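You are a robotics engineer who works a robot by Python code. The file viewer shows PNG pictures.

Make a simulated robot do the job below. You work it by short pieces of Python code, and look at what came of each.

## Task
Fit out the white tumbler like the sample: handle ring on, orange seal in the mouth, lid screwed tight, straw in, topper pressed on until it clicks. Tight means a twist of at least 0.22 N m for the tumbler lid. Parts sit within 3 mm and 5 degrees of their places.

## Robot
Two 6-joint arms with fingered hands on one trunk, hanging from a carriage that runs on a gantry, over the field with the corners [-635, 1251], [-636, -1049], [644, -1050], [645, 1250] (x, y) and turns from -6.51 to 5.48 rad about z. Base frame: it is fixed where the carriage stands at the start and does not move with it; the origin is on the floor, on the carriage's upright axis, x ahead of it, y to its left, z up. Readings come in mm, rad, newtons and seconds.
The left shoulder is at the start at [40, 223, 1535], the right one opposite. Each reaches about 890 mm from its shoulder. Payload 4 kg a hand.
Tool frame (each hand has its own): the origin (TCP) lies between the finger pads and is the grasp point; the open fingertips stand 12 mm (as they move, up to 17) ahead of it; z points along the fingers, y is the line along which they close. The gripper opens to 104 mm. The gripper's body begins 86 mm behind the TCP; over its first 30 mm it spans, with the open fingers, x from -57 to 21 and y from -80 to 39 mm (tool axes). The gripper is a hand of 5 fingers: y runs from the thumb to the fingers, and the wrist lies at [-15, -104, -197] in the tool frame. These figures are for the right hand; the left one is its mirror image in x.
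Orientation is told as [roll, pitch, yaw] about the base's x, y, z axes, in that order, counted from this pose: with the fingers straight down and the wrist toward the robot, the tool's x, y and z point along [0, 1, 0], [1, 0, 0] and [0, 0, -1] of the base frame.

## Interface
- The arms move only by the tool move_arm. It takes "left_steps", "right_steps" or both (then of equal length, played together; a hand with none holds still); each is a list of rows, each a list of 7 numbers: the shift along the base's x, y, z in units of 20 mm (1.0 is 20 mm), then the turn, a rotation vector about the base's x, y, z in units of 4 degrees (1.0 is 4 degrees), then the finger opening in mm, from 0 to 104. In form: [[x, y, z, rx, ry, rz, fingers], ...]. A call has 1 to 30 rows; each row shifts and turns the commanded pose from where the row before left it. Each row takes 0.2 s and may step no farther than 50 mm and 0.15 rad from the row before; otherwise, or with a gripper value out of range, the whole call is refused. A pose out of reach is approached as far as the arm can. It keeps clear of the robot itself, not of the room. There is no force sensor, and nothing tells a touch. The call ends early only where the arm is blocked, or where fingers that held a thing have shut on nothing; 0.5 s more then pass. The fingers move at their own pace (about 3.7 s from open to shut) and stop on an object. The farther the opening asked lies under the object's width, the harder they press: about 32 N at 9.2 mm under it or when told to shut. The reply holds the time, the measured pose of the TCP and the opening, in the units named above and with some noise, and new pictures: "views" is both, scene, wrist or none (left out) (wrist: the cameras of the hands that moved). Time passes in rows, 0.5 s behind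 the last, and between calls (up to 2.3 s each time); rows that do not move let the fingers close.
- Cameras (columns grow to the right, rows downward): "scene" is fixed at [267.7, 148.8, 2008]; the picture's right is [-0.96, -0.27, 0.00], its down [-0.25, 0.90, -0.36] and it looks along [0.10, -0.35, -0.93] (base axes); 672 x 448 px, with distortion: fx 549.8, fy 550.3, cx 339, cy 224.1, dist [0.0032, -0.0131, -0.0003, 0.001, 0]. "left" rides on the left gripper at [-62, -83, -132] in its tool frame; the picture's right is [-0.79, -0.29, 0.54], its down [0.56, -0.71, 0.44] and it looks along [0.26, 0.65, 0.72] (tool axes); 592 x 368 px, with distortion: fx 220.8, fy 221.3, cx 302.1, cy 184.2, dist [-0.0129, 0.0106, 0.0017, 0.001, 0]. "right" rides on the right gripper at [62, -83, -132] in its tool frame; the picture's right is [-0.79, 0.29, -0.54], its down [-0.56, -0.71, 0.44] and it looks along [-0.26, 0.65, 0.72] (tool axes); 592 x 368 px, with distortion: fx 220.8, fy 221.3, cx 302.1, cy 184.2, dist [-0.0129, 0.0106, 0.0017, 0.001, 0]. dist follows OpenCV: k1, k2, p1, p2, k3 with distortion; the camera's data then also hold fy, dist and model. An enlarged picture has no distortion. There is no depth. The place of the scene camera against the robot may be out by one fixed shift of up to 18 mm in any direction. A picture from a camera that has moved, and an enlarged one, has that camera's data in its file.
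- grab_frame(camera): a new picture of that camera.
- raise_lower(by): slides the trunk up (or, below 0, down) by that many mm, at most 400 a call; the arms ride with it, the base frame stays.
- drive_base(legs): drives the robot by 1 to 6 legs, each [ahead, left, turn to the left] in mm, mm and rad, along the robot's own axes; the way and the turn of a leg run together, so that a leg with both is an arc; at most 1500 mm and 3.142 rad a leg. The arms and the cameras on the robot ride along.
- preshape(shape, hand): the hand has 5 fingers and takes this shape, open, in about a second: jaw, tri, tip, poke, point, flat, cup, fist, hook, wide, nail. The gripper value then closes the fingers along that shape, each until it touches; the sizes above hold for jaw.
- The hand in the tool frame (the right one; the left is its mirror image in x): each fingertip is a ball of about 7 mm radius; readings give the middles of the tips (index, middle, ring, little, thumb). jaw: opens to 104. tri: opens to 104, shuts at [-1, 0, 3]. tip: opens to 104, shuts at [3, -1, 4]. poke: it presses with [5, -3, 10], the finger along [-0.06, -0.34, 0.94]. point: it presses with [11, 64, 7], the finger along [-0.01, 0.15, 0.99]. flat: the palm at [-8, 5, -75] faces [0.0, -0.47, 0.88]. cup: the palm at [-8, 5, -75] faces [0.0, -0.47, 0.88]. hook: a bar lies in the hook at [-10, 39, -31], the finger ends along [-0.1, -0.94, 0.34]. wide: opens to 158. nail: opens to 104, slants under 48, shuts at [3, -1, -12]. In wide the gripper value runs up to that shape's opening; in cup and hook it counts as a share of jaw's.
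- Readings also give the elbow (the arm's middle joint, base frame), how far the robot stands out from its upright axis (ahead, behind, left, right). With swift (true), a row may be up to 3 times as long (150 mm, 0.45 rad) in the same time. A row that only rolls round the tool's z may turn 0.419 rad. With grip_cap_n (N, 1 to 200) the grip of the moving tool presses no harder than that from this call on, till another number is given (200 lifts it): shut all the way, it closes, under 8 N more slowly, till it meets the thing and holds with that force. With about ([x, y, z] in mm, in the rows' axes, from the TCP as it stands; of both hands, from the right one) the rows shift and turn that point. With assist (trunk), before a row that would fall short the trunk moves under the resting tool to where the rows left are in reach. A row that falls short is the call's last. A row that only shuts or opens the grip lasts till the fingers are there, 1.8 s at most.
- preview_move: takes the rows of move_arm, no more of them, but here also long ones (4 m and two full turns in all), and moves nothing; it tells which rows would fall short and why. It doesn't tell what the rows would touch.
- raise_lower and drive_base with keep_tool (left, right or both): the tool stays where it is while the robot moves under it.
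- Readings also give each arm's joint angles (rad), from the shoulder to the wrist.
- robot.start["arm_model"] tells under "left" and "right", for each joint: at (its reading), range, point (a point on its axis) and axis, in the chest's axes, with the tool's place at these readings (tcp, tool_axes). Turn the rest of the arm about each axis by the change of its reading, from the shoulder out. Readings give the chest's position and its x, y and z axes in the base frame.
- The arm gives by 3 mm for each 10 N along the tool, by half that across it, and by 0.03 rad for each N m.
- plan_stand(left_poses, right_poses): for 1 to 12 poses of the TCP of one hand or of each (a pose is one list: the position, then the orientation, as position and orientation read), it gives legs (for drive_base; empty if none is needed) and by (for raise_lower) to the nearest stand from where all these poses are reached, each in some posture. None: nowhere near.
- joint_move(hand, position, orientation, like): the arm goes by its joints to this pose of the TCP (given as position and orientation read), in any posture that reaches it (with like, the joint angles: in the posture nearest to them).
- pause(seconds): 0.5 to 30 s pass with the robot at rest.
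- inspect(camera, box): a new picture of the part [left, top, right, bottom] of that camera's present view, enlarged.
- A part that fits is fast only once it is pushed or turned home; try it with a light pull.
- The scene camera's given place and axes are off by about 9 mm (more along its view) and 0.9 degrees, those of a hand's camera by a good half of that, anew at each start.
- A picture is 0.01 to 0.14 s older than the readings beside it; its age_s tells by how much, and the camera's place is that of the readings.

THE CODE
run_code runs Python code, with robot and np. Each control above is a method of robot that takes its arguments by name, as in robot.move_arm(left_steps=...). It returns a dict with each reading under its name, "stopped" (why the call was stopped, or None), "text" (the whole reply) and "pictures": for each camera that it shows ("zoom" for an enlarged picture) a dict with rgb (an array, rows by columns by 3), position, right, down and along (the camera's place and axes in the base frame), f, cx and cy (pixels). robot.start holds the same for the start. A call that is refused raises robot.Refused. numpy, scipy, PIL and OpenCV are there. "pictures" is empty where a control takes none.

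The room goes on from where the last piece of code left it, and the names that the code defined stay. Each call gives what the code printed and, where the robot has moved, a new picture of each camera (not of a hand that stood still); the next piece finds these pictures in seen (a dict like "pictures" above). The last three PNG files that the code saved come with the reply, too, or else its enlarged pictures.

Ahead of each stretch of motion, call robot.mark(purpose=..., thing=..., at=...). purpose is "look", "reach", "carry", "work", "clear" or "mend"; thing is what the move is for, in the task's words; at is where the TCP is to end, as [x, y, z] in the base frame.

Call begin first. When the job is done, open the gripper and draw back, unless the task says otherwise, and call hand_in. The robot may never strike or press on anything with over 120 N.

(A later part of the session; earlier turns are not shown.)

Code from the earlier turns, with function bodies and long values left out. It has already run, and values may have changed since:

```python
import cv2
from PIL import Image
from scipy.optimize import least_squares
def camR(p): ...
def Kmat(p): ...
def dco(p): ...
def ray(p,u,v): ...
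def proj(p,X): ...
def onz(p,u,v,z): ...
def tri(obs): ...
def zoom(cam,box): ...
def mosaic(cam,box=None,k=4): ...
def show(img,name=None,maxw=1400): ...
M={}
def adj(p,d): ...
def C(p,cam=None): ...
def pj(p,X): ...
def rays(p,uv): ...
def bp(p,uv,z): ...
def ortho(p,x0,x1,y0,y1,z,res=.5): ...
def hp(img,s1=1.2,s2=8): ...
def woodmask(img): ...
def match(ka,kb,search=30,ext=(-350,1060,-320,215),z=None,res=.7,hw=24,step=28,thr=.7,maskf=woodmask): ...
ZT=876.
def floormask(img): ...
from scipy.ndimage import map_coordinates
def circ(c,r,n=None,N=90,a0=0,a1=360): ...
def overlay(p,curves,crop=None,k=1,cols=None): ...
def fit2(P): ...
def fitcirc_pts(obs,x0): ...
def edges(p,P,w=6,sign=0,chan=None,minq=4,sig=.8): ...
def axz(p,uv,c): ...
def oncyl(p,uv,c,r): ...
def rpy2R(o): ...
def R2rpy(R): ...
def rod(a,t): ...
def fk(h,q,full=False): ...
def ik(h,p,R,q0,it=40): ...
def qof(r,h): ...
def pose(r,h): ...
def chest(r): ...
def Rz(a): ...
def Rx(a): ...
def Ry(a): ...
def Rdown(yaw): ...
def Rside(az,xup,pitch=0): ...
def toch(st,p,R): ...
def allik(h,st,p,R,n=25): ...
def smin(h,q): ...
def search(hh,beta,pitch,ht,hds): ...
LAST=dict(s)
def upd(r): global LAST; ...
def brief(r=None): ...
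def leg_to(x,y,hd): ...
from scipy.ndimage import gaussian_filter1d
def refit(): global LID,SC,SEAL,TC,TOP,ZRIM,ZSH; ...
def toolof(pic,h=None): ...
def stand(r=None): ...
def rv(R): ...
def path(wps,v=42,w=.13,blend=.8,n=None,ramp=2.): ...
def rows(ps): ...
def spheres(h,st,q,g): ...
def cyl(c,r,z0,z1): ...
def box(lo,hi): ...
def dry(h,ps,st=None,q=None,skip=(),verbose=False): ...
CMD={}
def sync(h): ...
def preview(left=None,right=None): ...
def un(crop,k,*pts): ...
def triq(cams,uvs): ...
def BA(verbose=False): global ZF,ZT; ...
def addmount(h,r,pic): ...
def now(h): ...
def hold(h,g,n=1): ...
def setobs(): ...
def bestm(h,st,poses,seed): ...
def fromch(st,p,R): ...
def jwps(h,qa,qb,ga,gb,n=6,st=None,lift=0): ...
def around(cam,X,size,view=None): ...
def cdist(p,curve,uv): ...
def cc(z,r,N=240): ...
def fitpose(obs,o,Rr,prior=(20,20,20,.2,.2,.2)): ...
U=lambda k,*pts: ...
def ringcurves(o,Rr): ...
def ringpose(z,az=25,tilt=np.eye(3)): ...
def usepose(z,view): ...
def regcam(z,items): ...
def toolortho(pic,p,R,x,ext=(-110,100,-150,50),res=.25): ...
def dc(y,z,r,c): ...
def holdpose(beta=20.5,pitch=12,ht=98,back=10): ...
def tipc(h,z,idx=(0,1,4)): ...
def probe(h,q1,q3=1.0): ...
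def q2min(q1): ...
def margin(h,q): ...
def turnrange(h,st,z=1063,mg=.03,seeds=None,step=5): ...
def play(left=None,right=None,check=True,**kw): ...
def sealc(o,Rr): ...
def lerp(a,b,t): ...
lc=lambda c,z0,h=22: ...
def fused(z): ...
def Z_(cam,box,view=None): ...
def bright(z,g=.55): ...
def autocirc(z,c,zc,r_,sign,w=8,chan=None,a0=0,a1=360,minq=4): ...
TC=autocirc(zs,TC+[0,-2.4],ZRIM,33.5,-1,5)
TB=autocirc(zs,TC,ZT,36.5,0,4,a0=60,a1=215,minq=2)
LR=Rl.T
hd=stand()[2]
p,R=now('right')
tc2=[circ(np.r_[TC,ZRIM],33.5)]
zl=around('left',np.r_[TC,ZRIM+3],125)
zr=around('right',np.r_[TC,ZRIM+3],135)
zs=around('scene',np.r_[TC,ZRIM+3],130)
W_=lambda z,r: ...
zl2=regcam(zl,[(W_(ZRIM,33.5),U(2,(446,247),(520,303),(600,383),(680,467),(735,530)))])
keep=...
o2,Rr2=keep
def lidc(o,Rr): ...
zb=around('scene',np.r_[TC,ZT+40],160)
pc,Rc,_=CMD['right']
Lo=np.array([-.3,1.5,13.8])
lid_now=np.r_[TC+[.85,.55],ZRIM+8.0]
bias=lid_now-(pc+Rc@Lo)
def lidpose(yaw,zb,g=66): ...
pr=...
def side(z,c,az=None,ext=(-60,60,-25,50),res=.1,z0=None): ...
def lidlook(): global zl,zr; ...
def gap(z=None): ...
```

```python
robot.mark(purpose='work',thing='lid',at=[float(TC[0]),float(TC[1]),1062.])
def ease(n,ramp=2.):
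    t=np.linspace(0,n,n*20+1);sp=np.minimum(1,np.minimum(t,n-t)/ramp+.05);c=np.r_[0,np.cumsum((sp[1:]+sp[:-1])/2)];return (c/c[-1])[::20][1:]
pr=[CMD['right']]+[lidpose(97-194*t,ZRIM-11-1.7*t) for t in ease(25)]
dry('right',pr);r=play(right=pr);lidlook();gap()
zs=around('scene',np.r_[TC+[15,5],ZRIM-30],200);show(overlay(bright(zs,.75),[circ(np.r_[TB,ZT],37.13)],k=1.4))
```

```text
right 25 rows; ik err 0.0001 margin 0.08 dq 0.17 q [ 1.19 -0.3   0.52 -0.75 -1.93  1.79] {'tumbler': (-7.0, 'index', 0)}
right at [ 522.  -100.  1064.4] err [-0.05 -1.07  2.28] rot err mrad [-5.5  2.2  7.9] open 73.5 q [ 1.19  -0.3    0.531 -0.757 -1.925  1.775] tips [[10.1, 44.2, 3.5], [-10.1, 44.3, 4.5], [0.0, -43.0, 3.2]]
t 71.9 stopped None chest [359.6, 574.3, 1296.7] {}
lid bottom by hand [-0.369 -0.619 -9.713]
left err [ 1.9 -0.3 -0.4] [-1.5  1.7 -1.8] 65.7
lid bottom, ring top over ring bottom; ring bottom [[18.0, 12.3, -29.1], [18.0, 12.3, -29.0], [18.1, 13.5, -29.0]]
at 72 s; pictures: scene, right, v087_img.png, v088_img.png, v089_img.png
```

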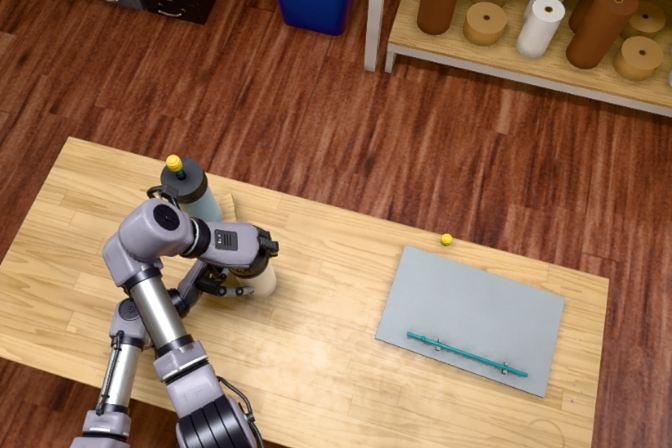

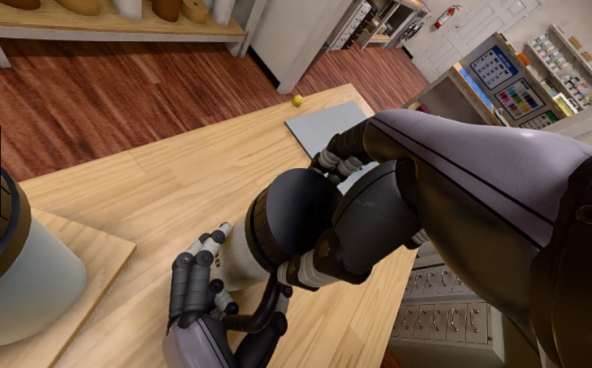

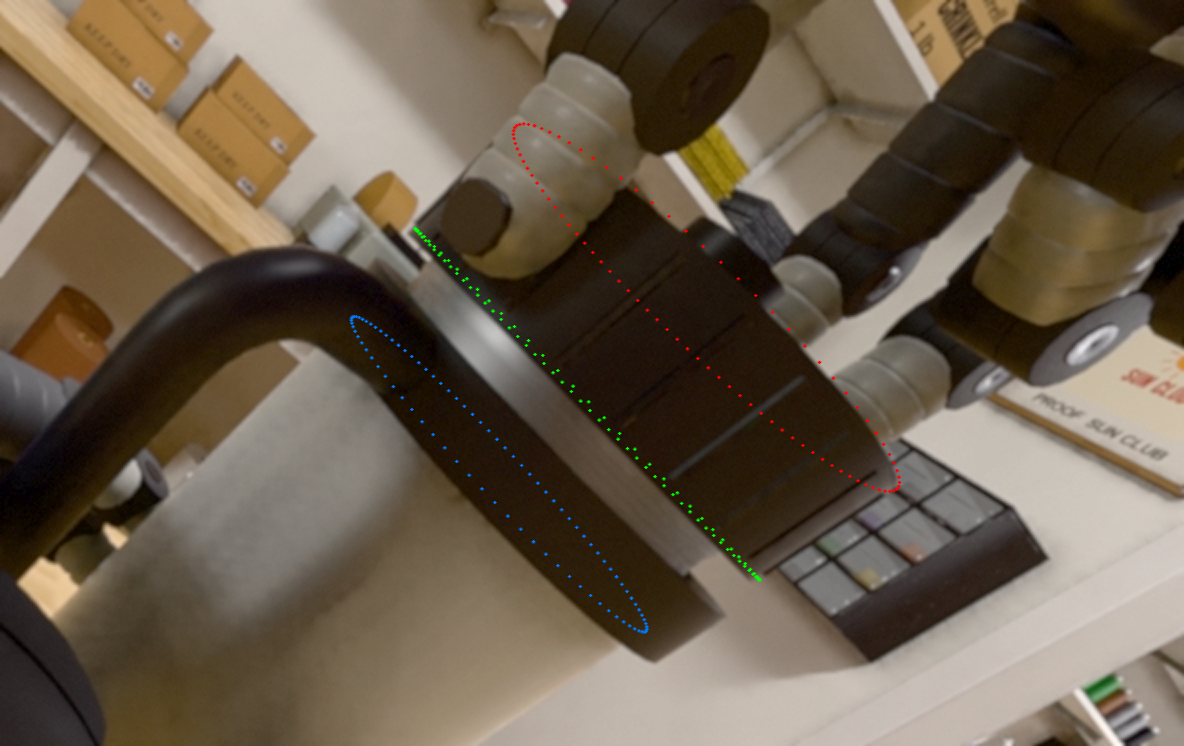

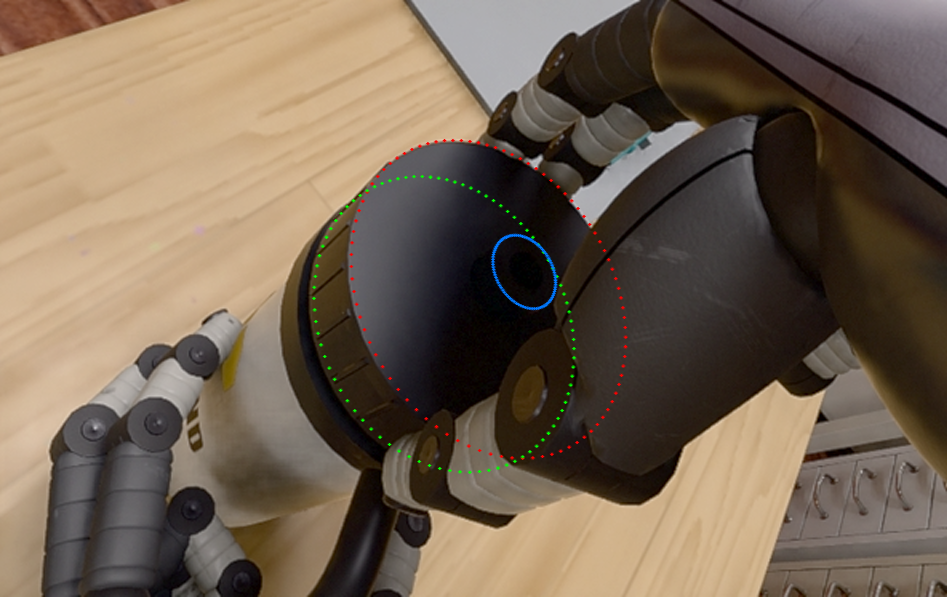

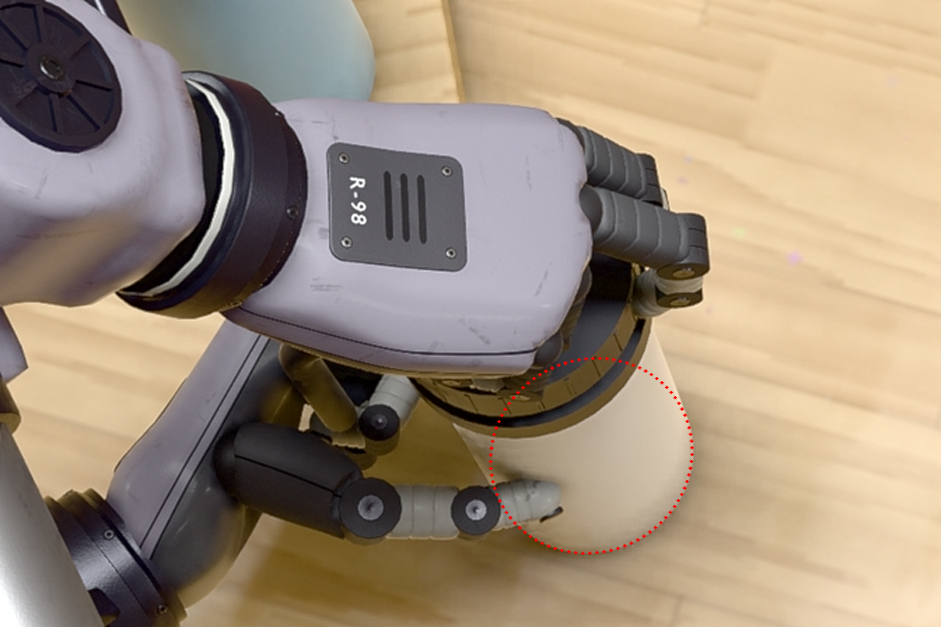

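```python
def rewind(y0,y1,zb):
    pc,Rc,_=CMD['right'];c=np.r_[TC,zb+13.8]-bias*[.5,.5,1]
    up=np.r_[pc[:2],c[2]]
    pr=[CMD['right'],(up,Rc,74),(up,Rc,95),(c,Rdown(hd+y0+5),95)]+[(c,Rdown(hd+y0+5+(y1-y0-9)*t),95) for t in ease(int(np.ceil((y1-y0)/15)),1.)]
    e=lidpose(y1,zb);return pr+[(e[0],e[1],90),(e[0],e[1],66)]
pr=rewind(-97,97,ZRIM-10);dry('right',pr);r=play(right=pr)
if r['stopped'] is None and 70<r['right_opening']<79:
    pr=[CMD['right']]+[lidpose(97-194*t,ZRIM-11-2.2*t) for t in ease(25)]
    r=play(right=pr)
lidlook();gap()
```

```text
right 18 rows; ik err 0.0001 margin 0.08 dq 0.30 q [ 1.29  0.04  0.6   0.7  -1.92 -1.5 ] {'tumbler': (-7.0, 'index', 0)}
right at [ 519.   -99.5 1063.2] err [-0.24  0.4  -1.61] rot err mrad [ 3.3  1.1 -0.7] open 72.0 q [ 1.29   0.044  0.597  0.698 -1.92  -1.497] tips [[8.9, 41.2, 4.0], [-9.7, 43.3, 4.1], [-0.7, -44.1, 2.9]]
t 77.8 stopped None chest [359.5, 574.6, 1296.7] {}
right at [ 520.9  -98.4 1062.1] err [-1.18  0.5   0.56] rot err mrad [-0.9  7.   3.6] open 71.0 q [ 1.189 -0.3    0.525 -0.756 -1.927  1.78 ] tips [[8.0, 43.3, 4.1], [-9.7, 43.3, 4.1], [-0.7, -44.1, 2.9]]
t 83.4 stopped None chest [359.6, 574.5, 1296.7] {}
lid bottom by hand [ -1.569   1.019 -11.93 ]
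left err [1.7 0.5 0.5] [-3.9  1.  -3.7] 63.8
lid bottom, ring top over ring bottom; ring bottom [[16.1, 12.5, -28.6], [16.1, 12.6, -28.6], [16.5, 14.0, -28.8]]
at 83 s; pictures: scene, v090_img.png, v091_img.png
```

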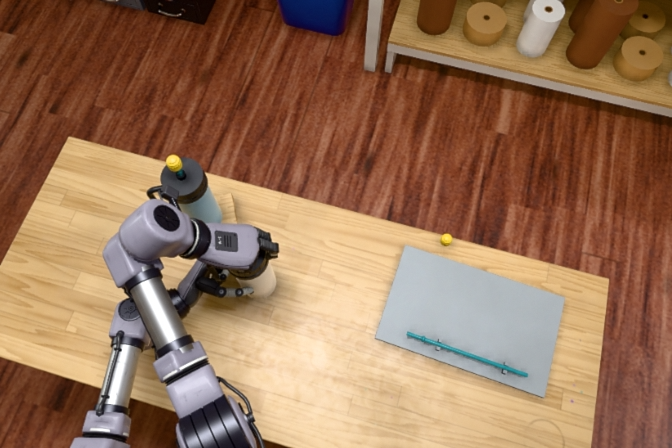

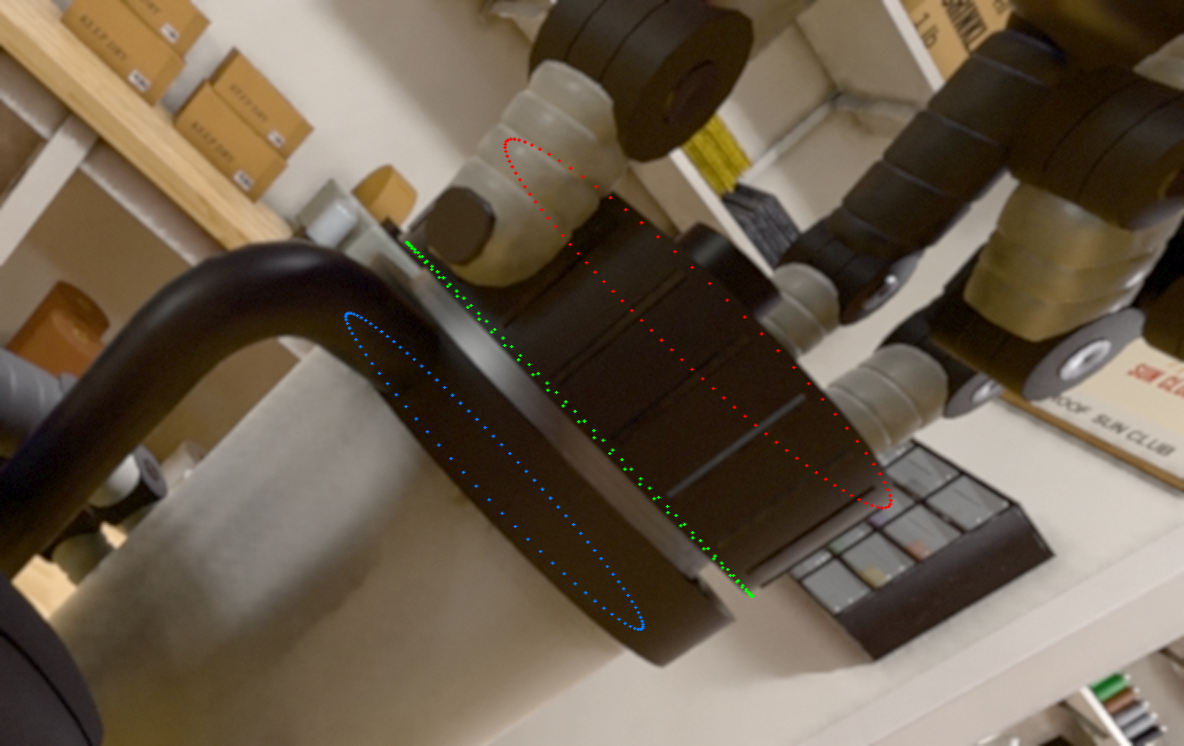

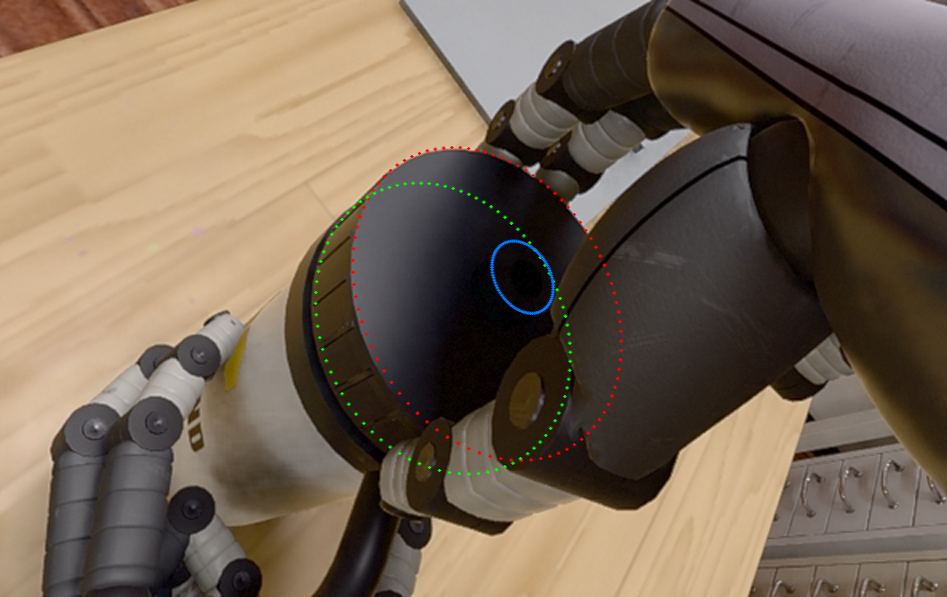

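```python
L5=C(M['L5']);azc=np.degrees(np.arctan2(*(L5['position'][:2]-SC)[::-1]));g=L5['rgb'].mean(2)
print([(float(v),int(map_coordinates(g,pj(L5,circ(np.r_[SC,v],40.7,N=12,a0=azc+5,a1=azc+25)).T[::-1],order=1).mean())) for v in np.r_[np.arange(1058,1062,.5),np.arange(1070,1076,.5),np.arange(1092,1098,.5)]])
pr=rewind(-97,97,ZRIM-10.5);r=play(right=pr)
if r['stopped'] is None and 69<r['right_opening']<79:
    z_a=zoom('right',[235,180,335,290])
    pr=[CMD['right']]+[lidpose(97-130*t,ZRIM-12-1.4*t) for t in ease(18)]
    r=play(right=pr)
lidlook();gap();z_b=zoom('right',[235,180,335,290]);show(np.hstack([bright(z_a)['rgb'],bright(z_b)['rgb']]))
```

```text
[(1058.0, 49), (1058.5, 34), (1059.0, 14), (1059.5, 11), (1060.0, 12), (1060.5, 12), (1061.0, 12), (1061.5, 12), (1070.0, 11), (1070.5, 19), (1071.0, 38), (1071.5, 39), (1072.0, 28), (1072.5, 13), (1073.0, 9), (1073.5, 10), (1074.0, 10), (1074.5, 11), (1075.0, 12), (1075.5, 12), (1092.0, 14), (1092.5, 13), (1093.0, 12), (1093.5, 12), (1094.0, 16), (1094.5, 46), (1095.0, 52), (1095.5, 50), (1096.0, 47), (1096.5, 44), (1097.0, 39), (1097.5, 33)]
right at [ 518.9 -100.3 1062. ] err [-0.34 -0.44 -2.26] rot err mrad [-0.4 -0.8 -0.6] open 75.3 q [ 1.283  0.044  0.609  0.698 -1.92  -1.497] tips [[9.0, 43.7, 4.2], [-9.7, 43.3, 4.1], [0.2, -43.7, 3.8]]
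t 89.3 stopped None chest [359.6, 574.6, 1296.7] {}
right at [ 521.2  -98.  1060.5] err [ 0.22 -0.29 -0.9 ] rot err mrad [-3.1 -2.9  2.2] open 72.2 q [ 0.819 -0.298  1.321 -0.62  -1.604  0.543] tips [[9.5, 42.5, 4.9], [-9.7, 43.3, 4.1], [-0.5, -43.6, 2.5]]
t 93.4 stopped None chest [359.6, 574.4, 1296.7] {}
lid bottom by hand [ -0.025   0.205 -13.589]
left err [1.8 0.4 0.4] [-4.1  1.2 -4.6] 64.1
lid bottom, ring top over ring bottom; ring bottom [[14.6, 12.5, -28.7], [14.7, 12.5, -28.7], [15.0, 14.1, -28.7]]
at 93 s; pictures: scene, right, v092_img.png, v093_img.png, v094_img.png
```

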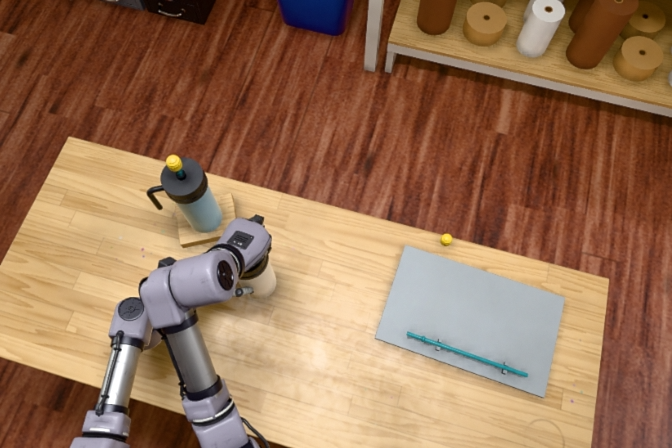

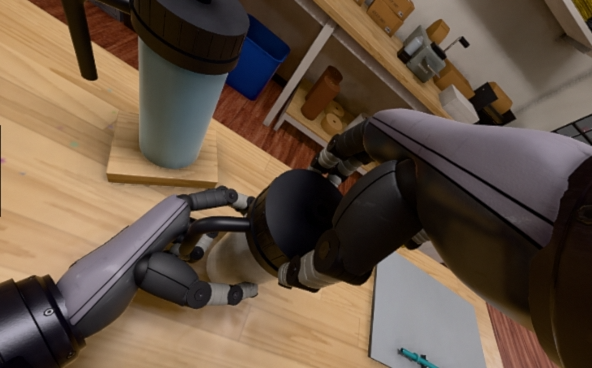

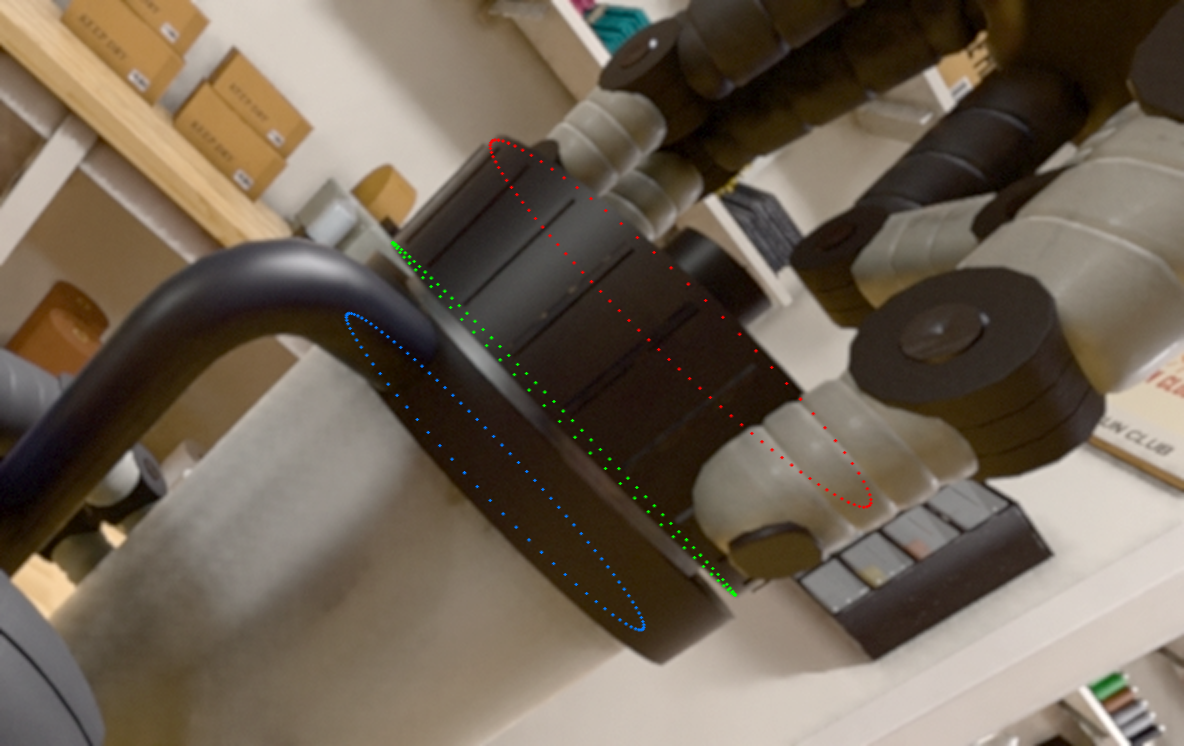

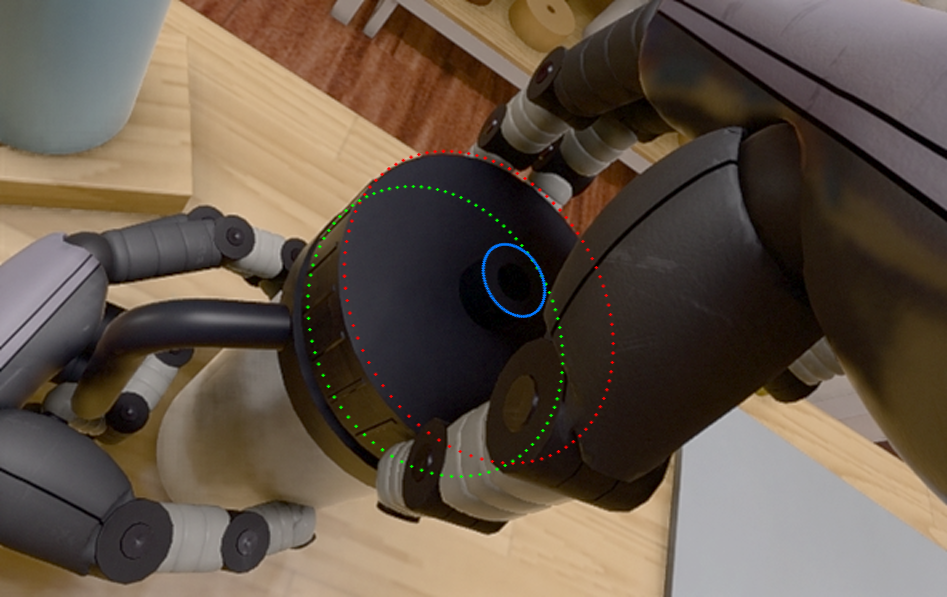

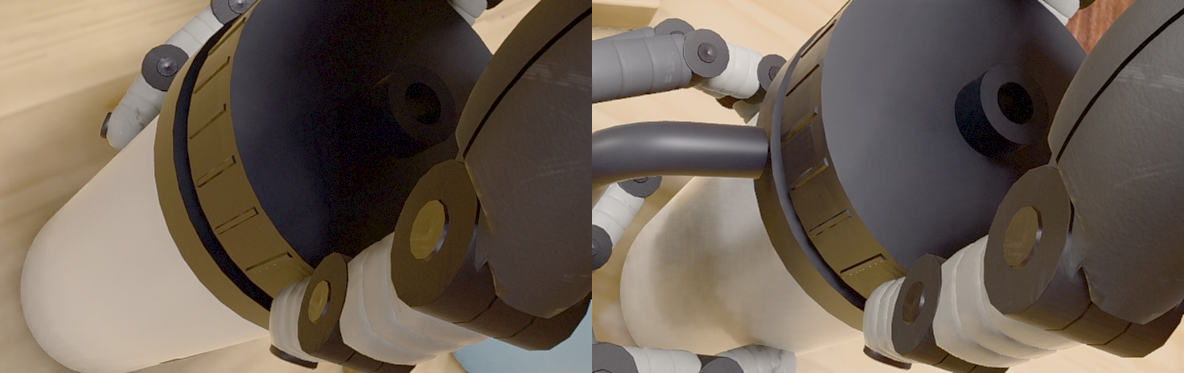

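```python
def turn(y0,y1,zb0,zb1,n):
    global r,z_b
    r=play(right=[CMD['right']]+[lidpose(y0+(y1-y0)*t,zb0+(zb1-zb0)*t) for t in ease(n,1.)])
    lidlook();gap();z_b=zoom('right',[235,180,335,290]);show(np.hstack([bright(z_a)['rgb'],bright(z_b)['rgb']]))
turn(-33,-73,ZRIM-13.6,ZRIM-14.2,7)
```

```text
right at [ 520.6  -99.3 1061.4] err [-1.26 -0.94  0.82] rot err mrad [-8.7  6.1 15.4] open 73.3 q [ 0.979 -0.321  0.934 -0.86  -1.789  1.264] tips [[10.3, 44.4, 3.9], [-10.3, 43.9, 3.4], [-0.3, -42.6, 2.5]]
t 95.3 stopped None chest [359.8, 574.6, 1296.8] {}
lid bottom by hand [ -1.625  -0.542 -12.663]
left err [5.6 2.2 1.1] [-0.3 -0.1 -9.1] 61.6
lid bottom, ring top over ring bottom; ring bottom [[14.0, 12.2, -27.8], [14.2, 12.5, -27.5], [14.5, 13.7, -27.2]]
at 95 s; pictures: scene, right, left, v095_img.png, v096_img.png, v097_img.png
```

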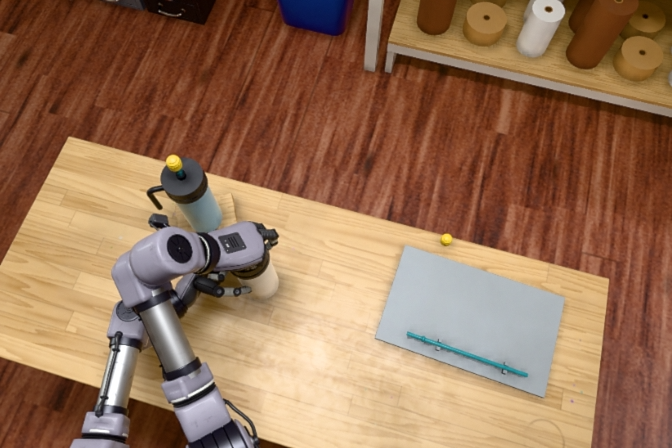

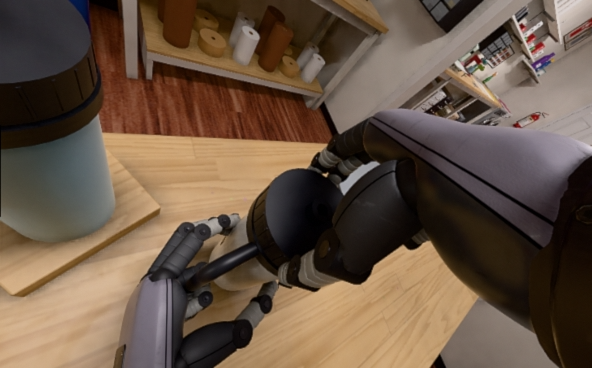

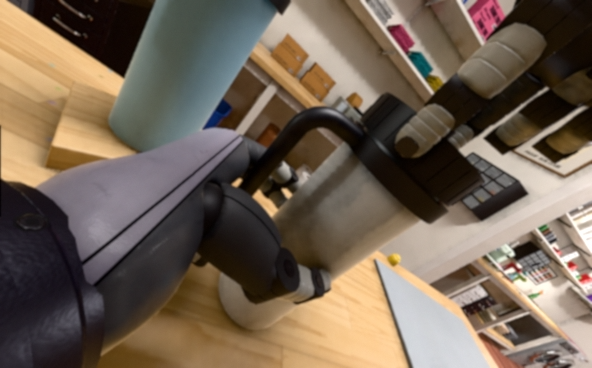

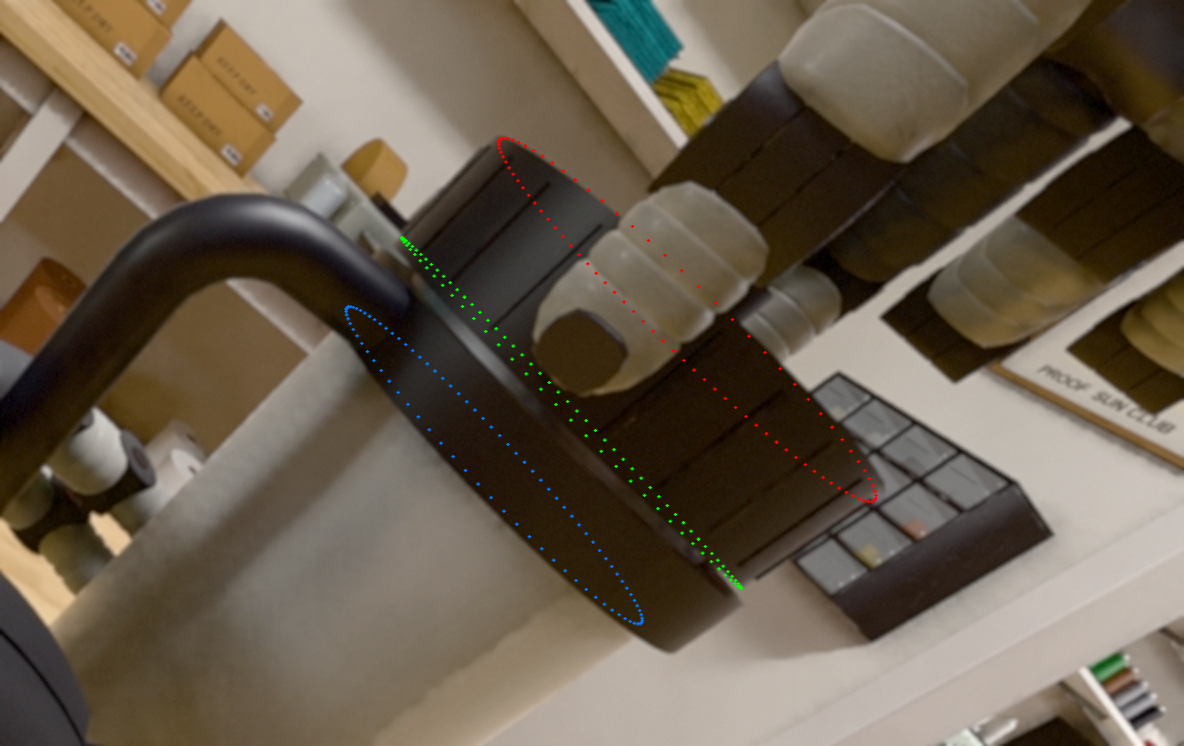

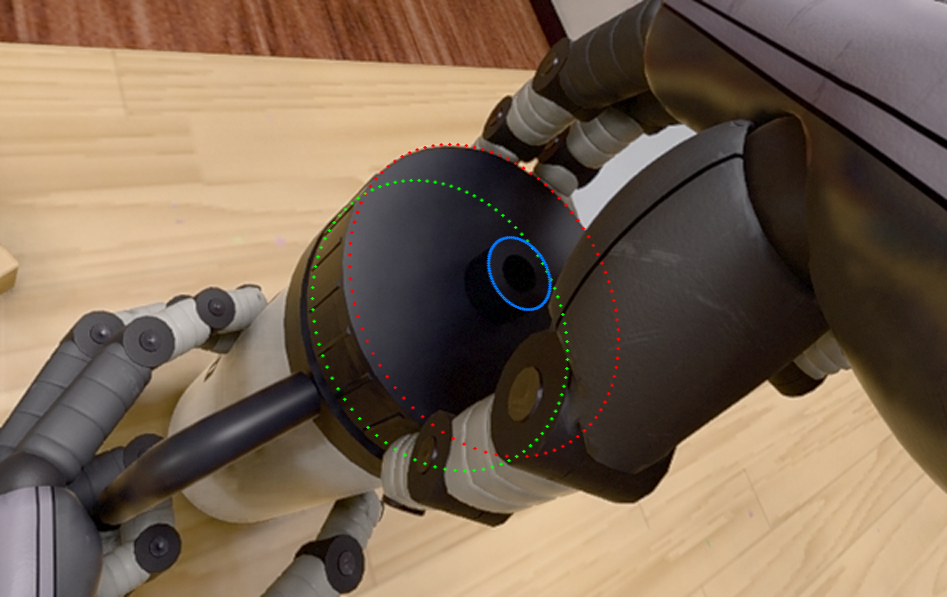

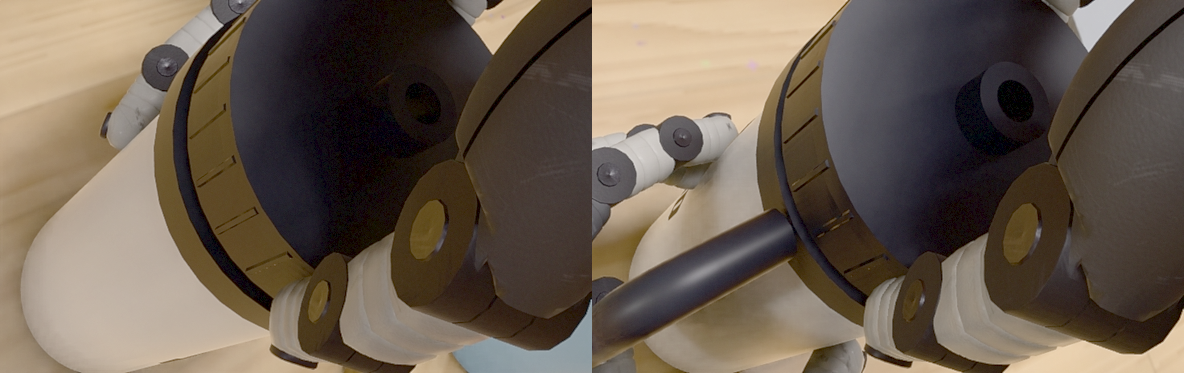

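```python
zb=around('scene',np.r_[TC+[10,0],ZT+70],170);zl=around('left',np.r_[TC,ZT+110],290)
print(LAST['left_fingertips']);print(now('left')[0],now('right')[0])
TB2=autocirc(zb,TB+[-8,-3],ZT,37,0,10,a0=70,a1=205,minq=2)
show(overlay(zb,[circ(np.r_[TB,ZT],37.13),circ(np.r_[TB2,ZT],37.13)],k=1.6));show(overlay(zl,[circ(np.r_[TB,ZT],36.6),circ(np.r_[TB2,ZT],36.6)],k=2))
```

```text
[[-9.0, 40.8, 3.9], [9.8, 39.0, 4.1], [26.8, -3.7, -64.4], [43.7, -7.4, -70.3], [0.4, -38.5, 3.1]]
[533.544 -92.744 958.554] [ 520.561  -99.255 1061.393]
circle [ 515.678 -100.171   37.227] 120 0.03
at 95 s; pictures: v098_img.png, v099_img.png
```

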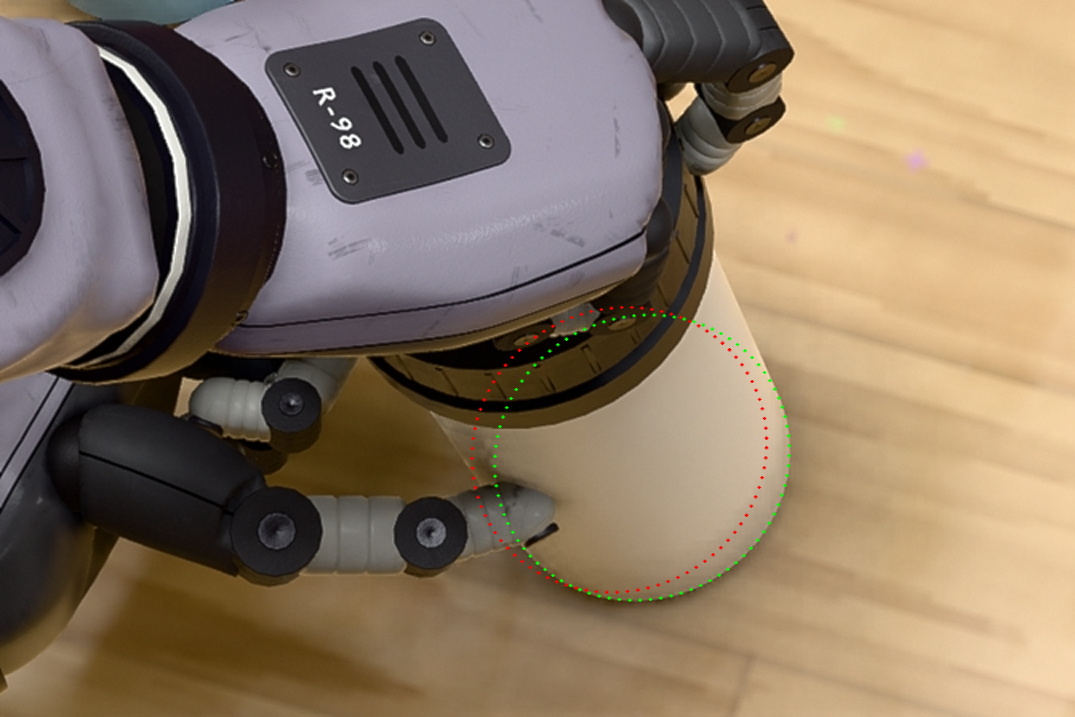

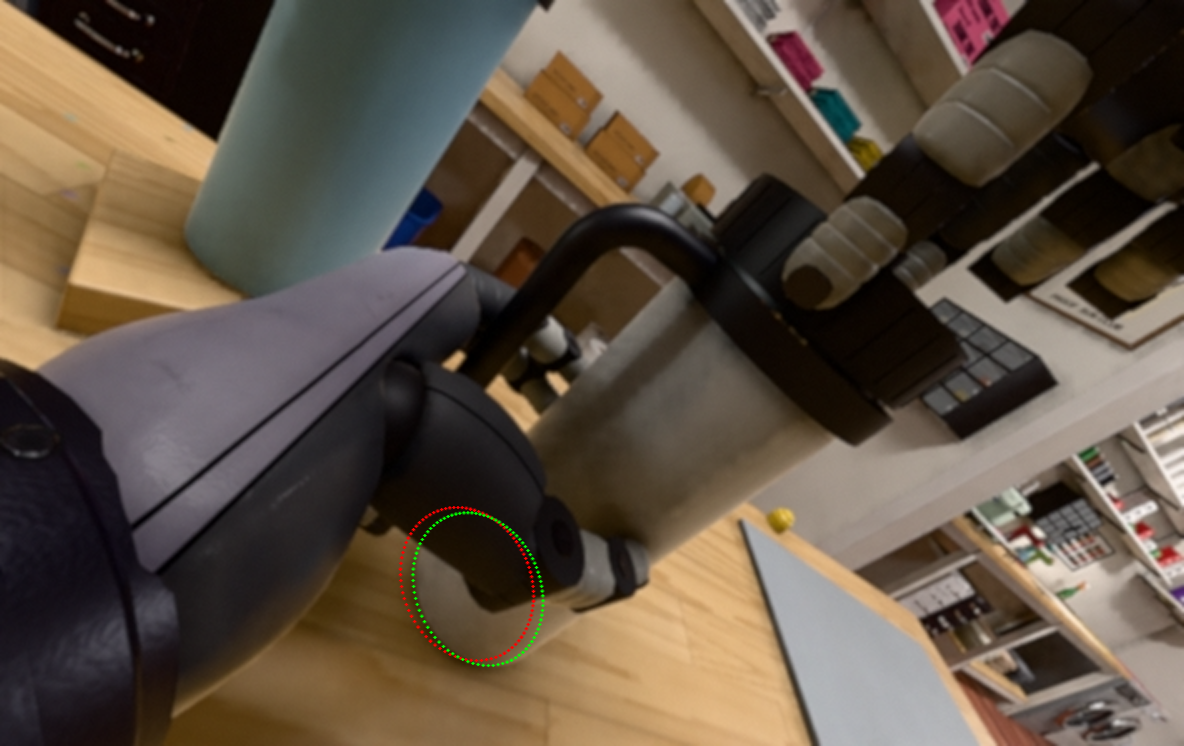

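```python
def floorshot(): 
    m=mosaic('right',[130,0,430,200],3);return m
def relrot(a,b):
    sf=cv2.SIFT_create(contrastThreshold=.01);ka,da=sf.detectAndCompute(cv2.cvtColor(a['rgb'],cv2.COLOR_RGB2GRAY),None);kb,db=sf.detectAndCompute(cv2.cvtColor(b['rgb'],cv2.COLOR_RGB2GRAY),None)
    mm=[m for m,n in cv2.BFMatcher().knnMatch(da,db,k=2) if m.distance<.6*n.distance]
    ua=np.array([ka[m.queryIdx].pt for m in mm]);ub=np.array([kb[m.trainIdx].pt for m in mm]);A=C(a)
    Pt=bp(A,ua,ZT);ont=(Pt[:,1]>-318)&(Pt[:,0]>-210);X=np.where(ont[:,None],Pt,bp(A,ua,0.));ok=rays(A,ua)[:,2]<-.25
    ok&=np.where(ont,woodmask(a['rgb'])[ua[:,1].astype(int),ua[:,0].astype(int)],floormask(a['rgb'])[ua[:,1].astype(int),ua[:,0].astype(int)])>0
    s_=least_squares(lambda x:(pj(adj(A,x*[1e-3,1e-3,1e-3,1,1,1]),X[ok])-ub[ok]).ravel(),np.zeros(6),loss='soft_l1',f_scale=.3)
    s_=least_squares(lambda x:(pj(adj(A,x*[1e-3,1e-3,1e-3,1,1,1]),X[ok])-ub[ok]).ravel(),s_.x,loss='cauchy',f_scale=.3)
    print('n',ok.sum(),'res',np.median(abs(s_.fun)).round(2),'hand turned by (base, mrad)',(-camR(A).T@s_.x[:3]).round(1))
f_a=floorshot()
robot.mark(purpose='clear',thing='white tumbler',at=[float(v) for v in CMD['left'][0]])
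r=play(left=hold('left',88))
p,R=now('right');print('right err',p-CMD['right'][0],rv(R@CMD['right'][1].T)*1e3)
f_b=floorshot();relrot(f_a,f_b)
zb=around('scene',np.r_[TC+[10,0],ZT+70],170);TB3=autocirc(zb,TB2,ZT,37,0,10,a0=70,a1=205,minq=2)
lidlook();gap();show(overlay(zb,[circ(np.r_[TB,ZT],37.13),circ(np.r_[TB3,ZT],37.13)],k=1.4))
```

```text
left at [528.7 -94.7 957.8] err [0.8  0.25 0.36] rot err mrad [-2.5  0.9  2. ] open 86.9 q [ 0.892 -0.335  0.51   1.265 -0.771 -0.155] tips [[-9.5, 51.5, 3.6], [9.5, 50.9, 3.3], [0.2, -51.3, 3.2]]
t 96.9 stopped None chest [359.4, 574.3, 1296.7] {}
right err [-1.092  0.073  1.549] [-6.815  5.83   3.359]
n 1300 res 0.09 hand turned by (base, mrad) [  1.5   0.9 -12. ]
circle [516.338 -99.712  37.449] 111 0.04
lid bottom by hand [ -1.462   0.51  -11.934]
left err [0.8 0.3 0.4] [-2.5  0.9  2. ] 86.9
lid bottom, ring top over ring bottom; ring bottom [[14.2, 12.5, -28.0], [14.3, 12.6, -27.5], [14.8, 14.1, -27.1]]
at 97 s; pictures: scene, left, v100_img.png, v101_img.png, v102_img.png
```

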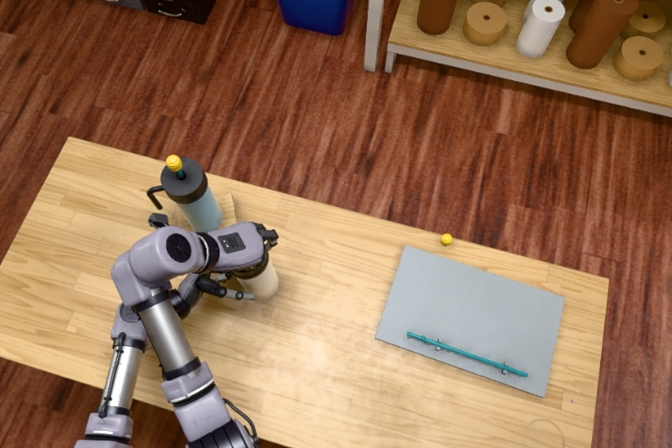

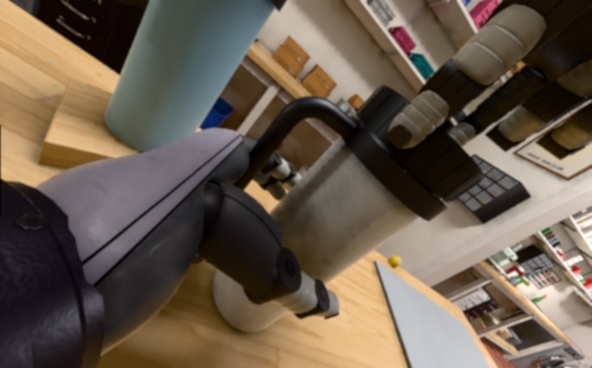

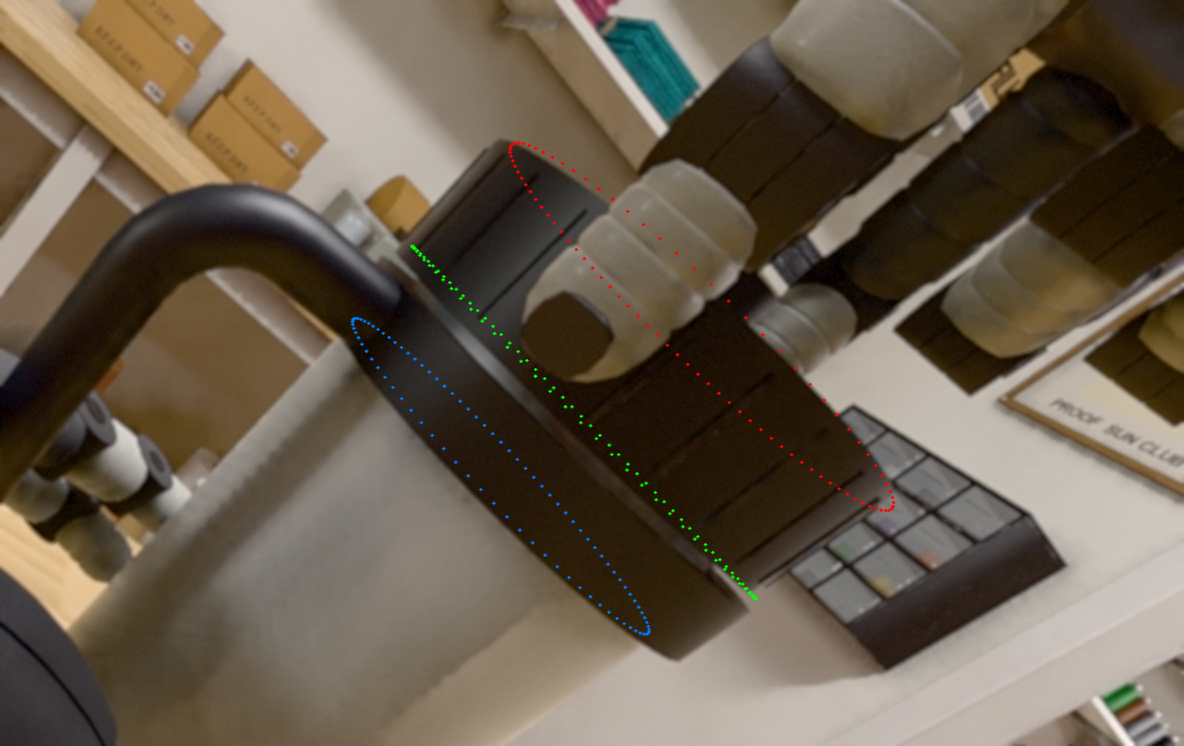

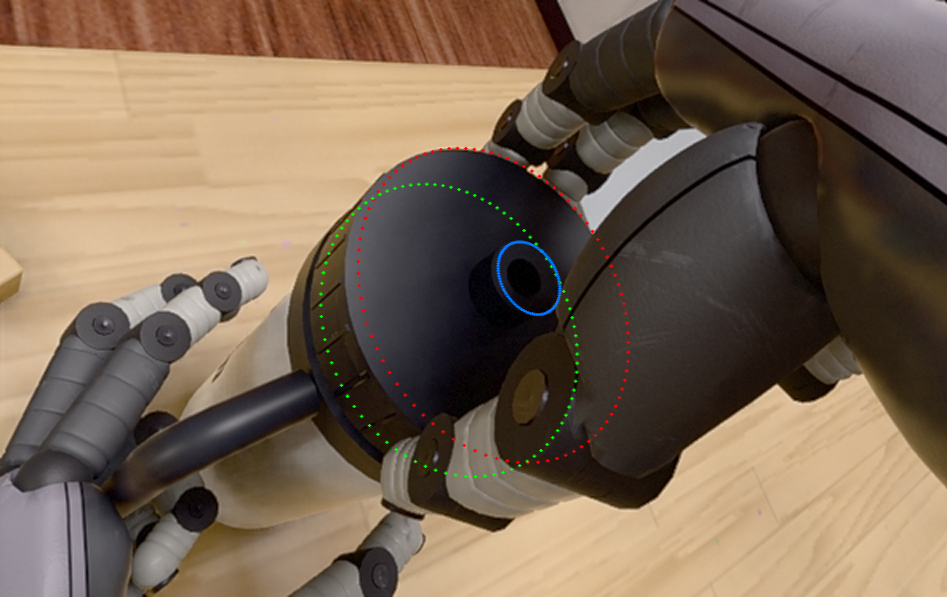

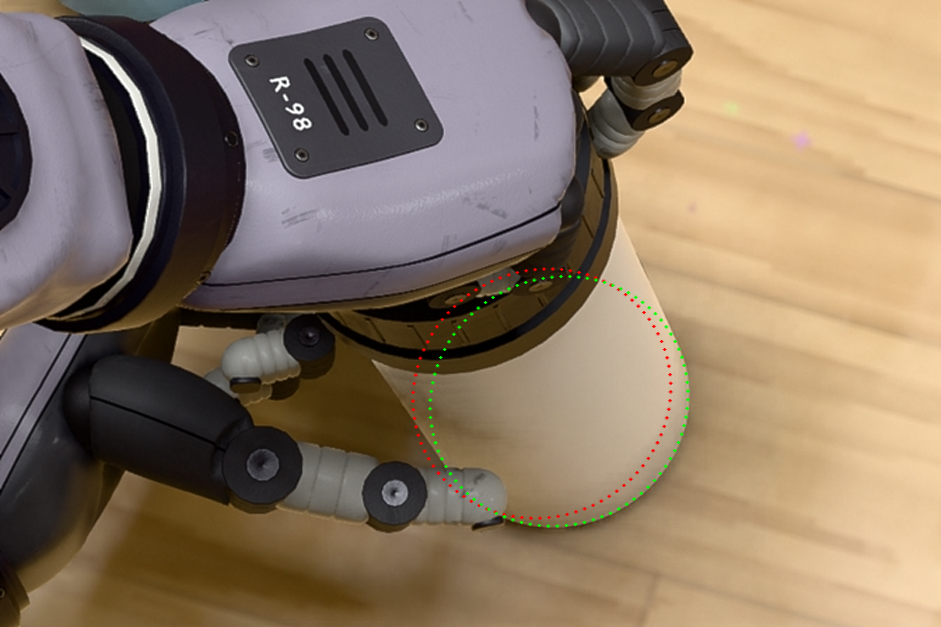

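```python
zr_logo=around('right',np.r_[TC+[20,-28],ZT+80],130)
zr_h=around('right',np.r_[TC+[45,12],ZSH],130)
show(overlay(bright(zr_logo,.8),[],k=2));show(overlay(bright(zr_h,.7),[],k=2))
import glob
fs=sorted(glob.glob('*_zoom.png'))[-40:]
for f in fs:
    im=Image.open(f);print(f,str(im.info)[:330])
```

```text
at 97 s; pictures: v103_img.png, v104_img.png
```

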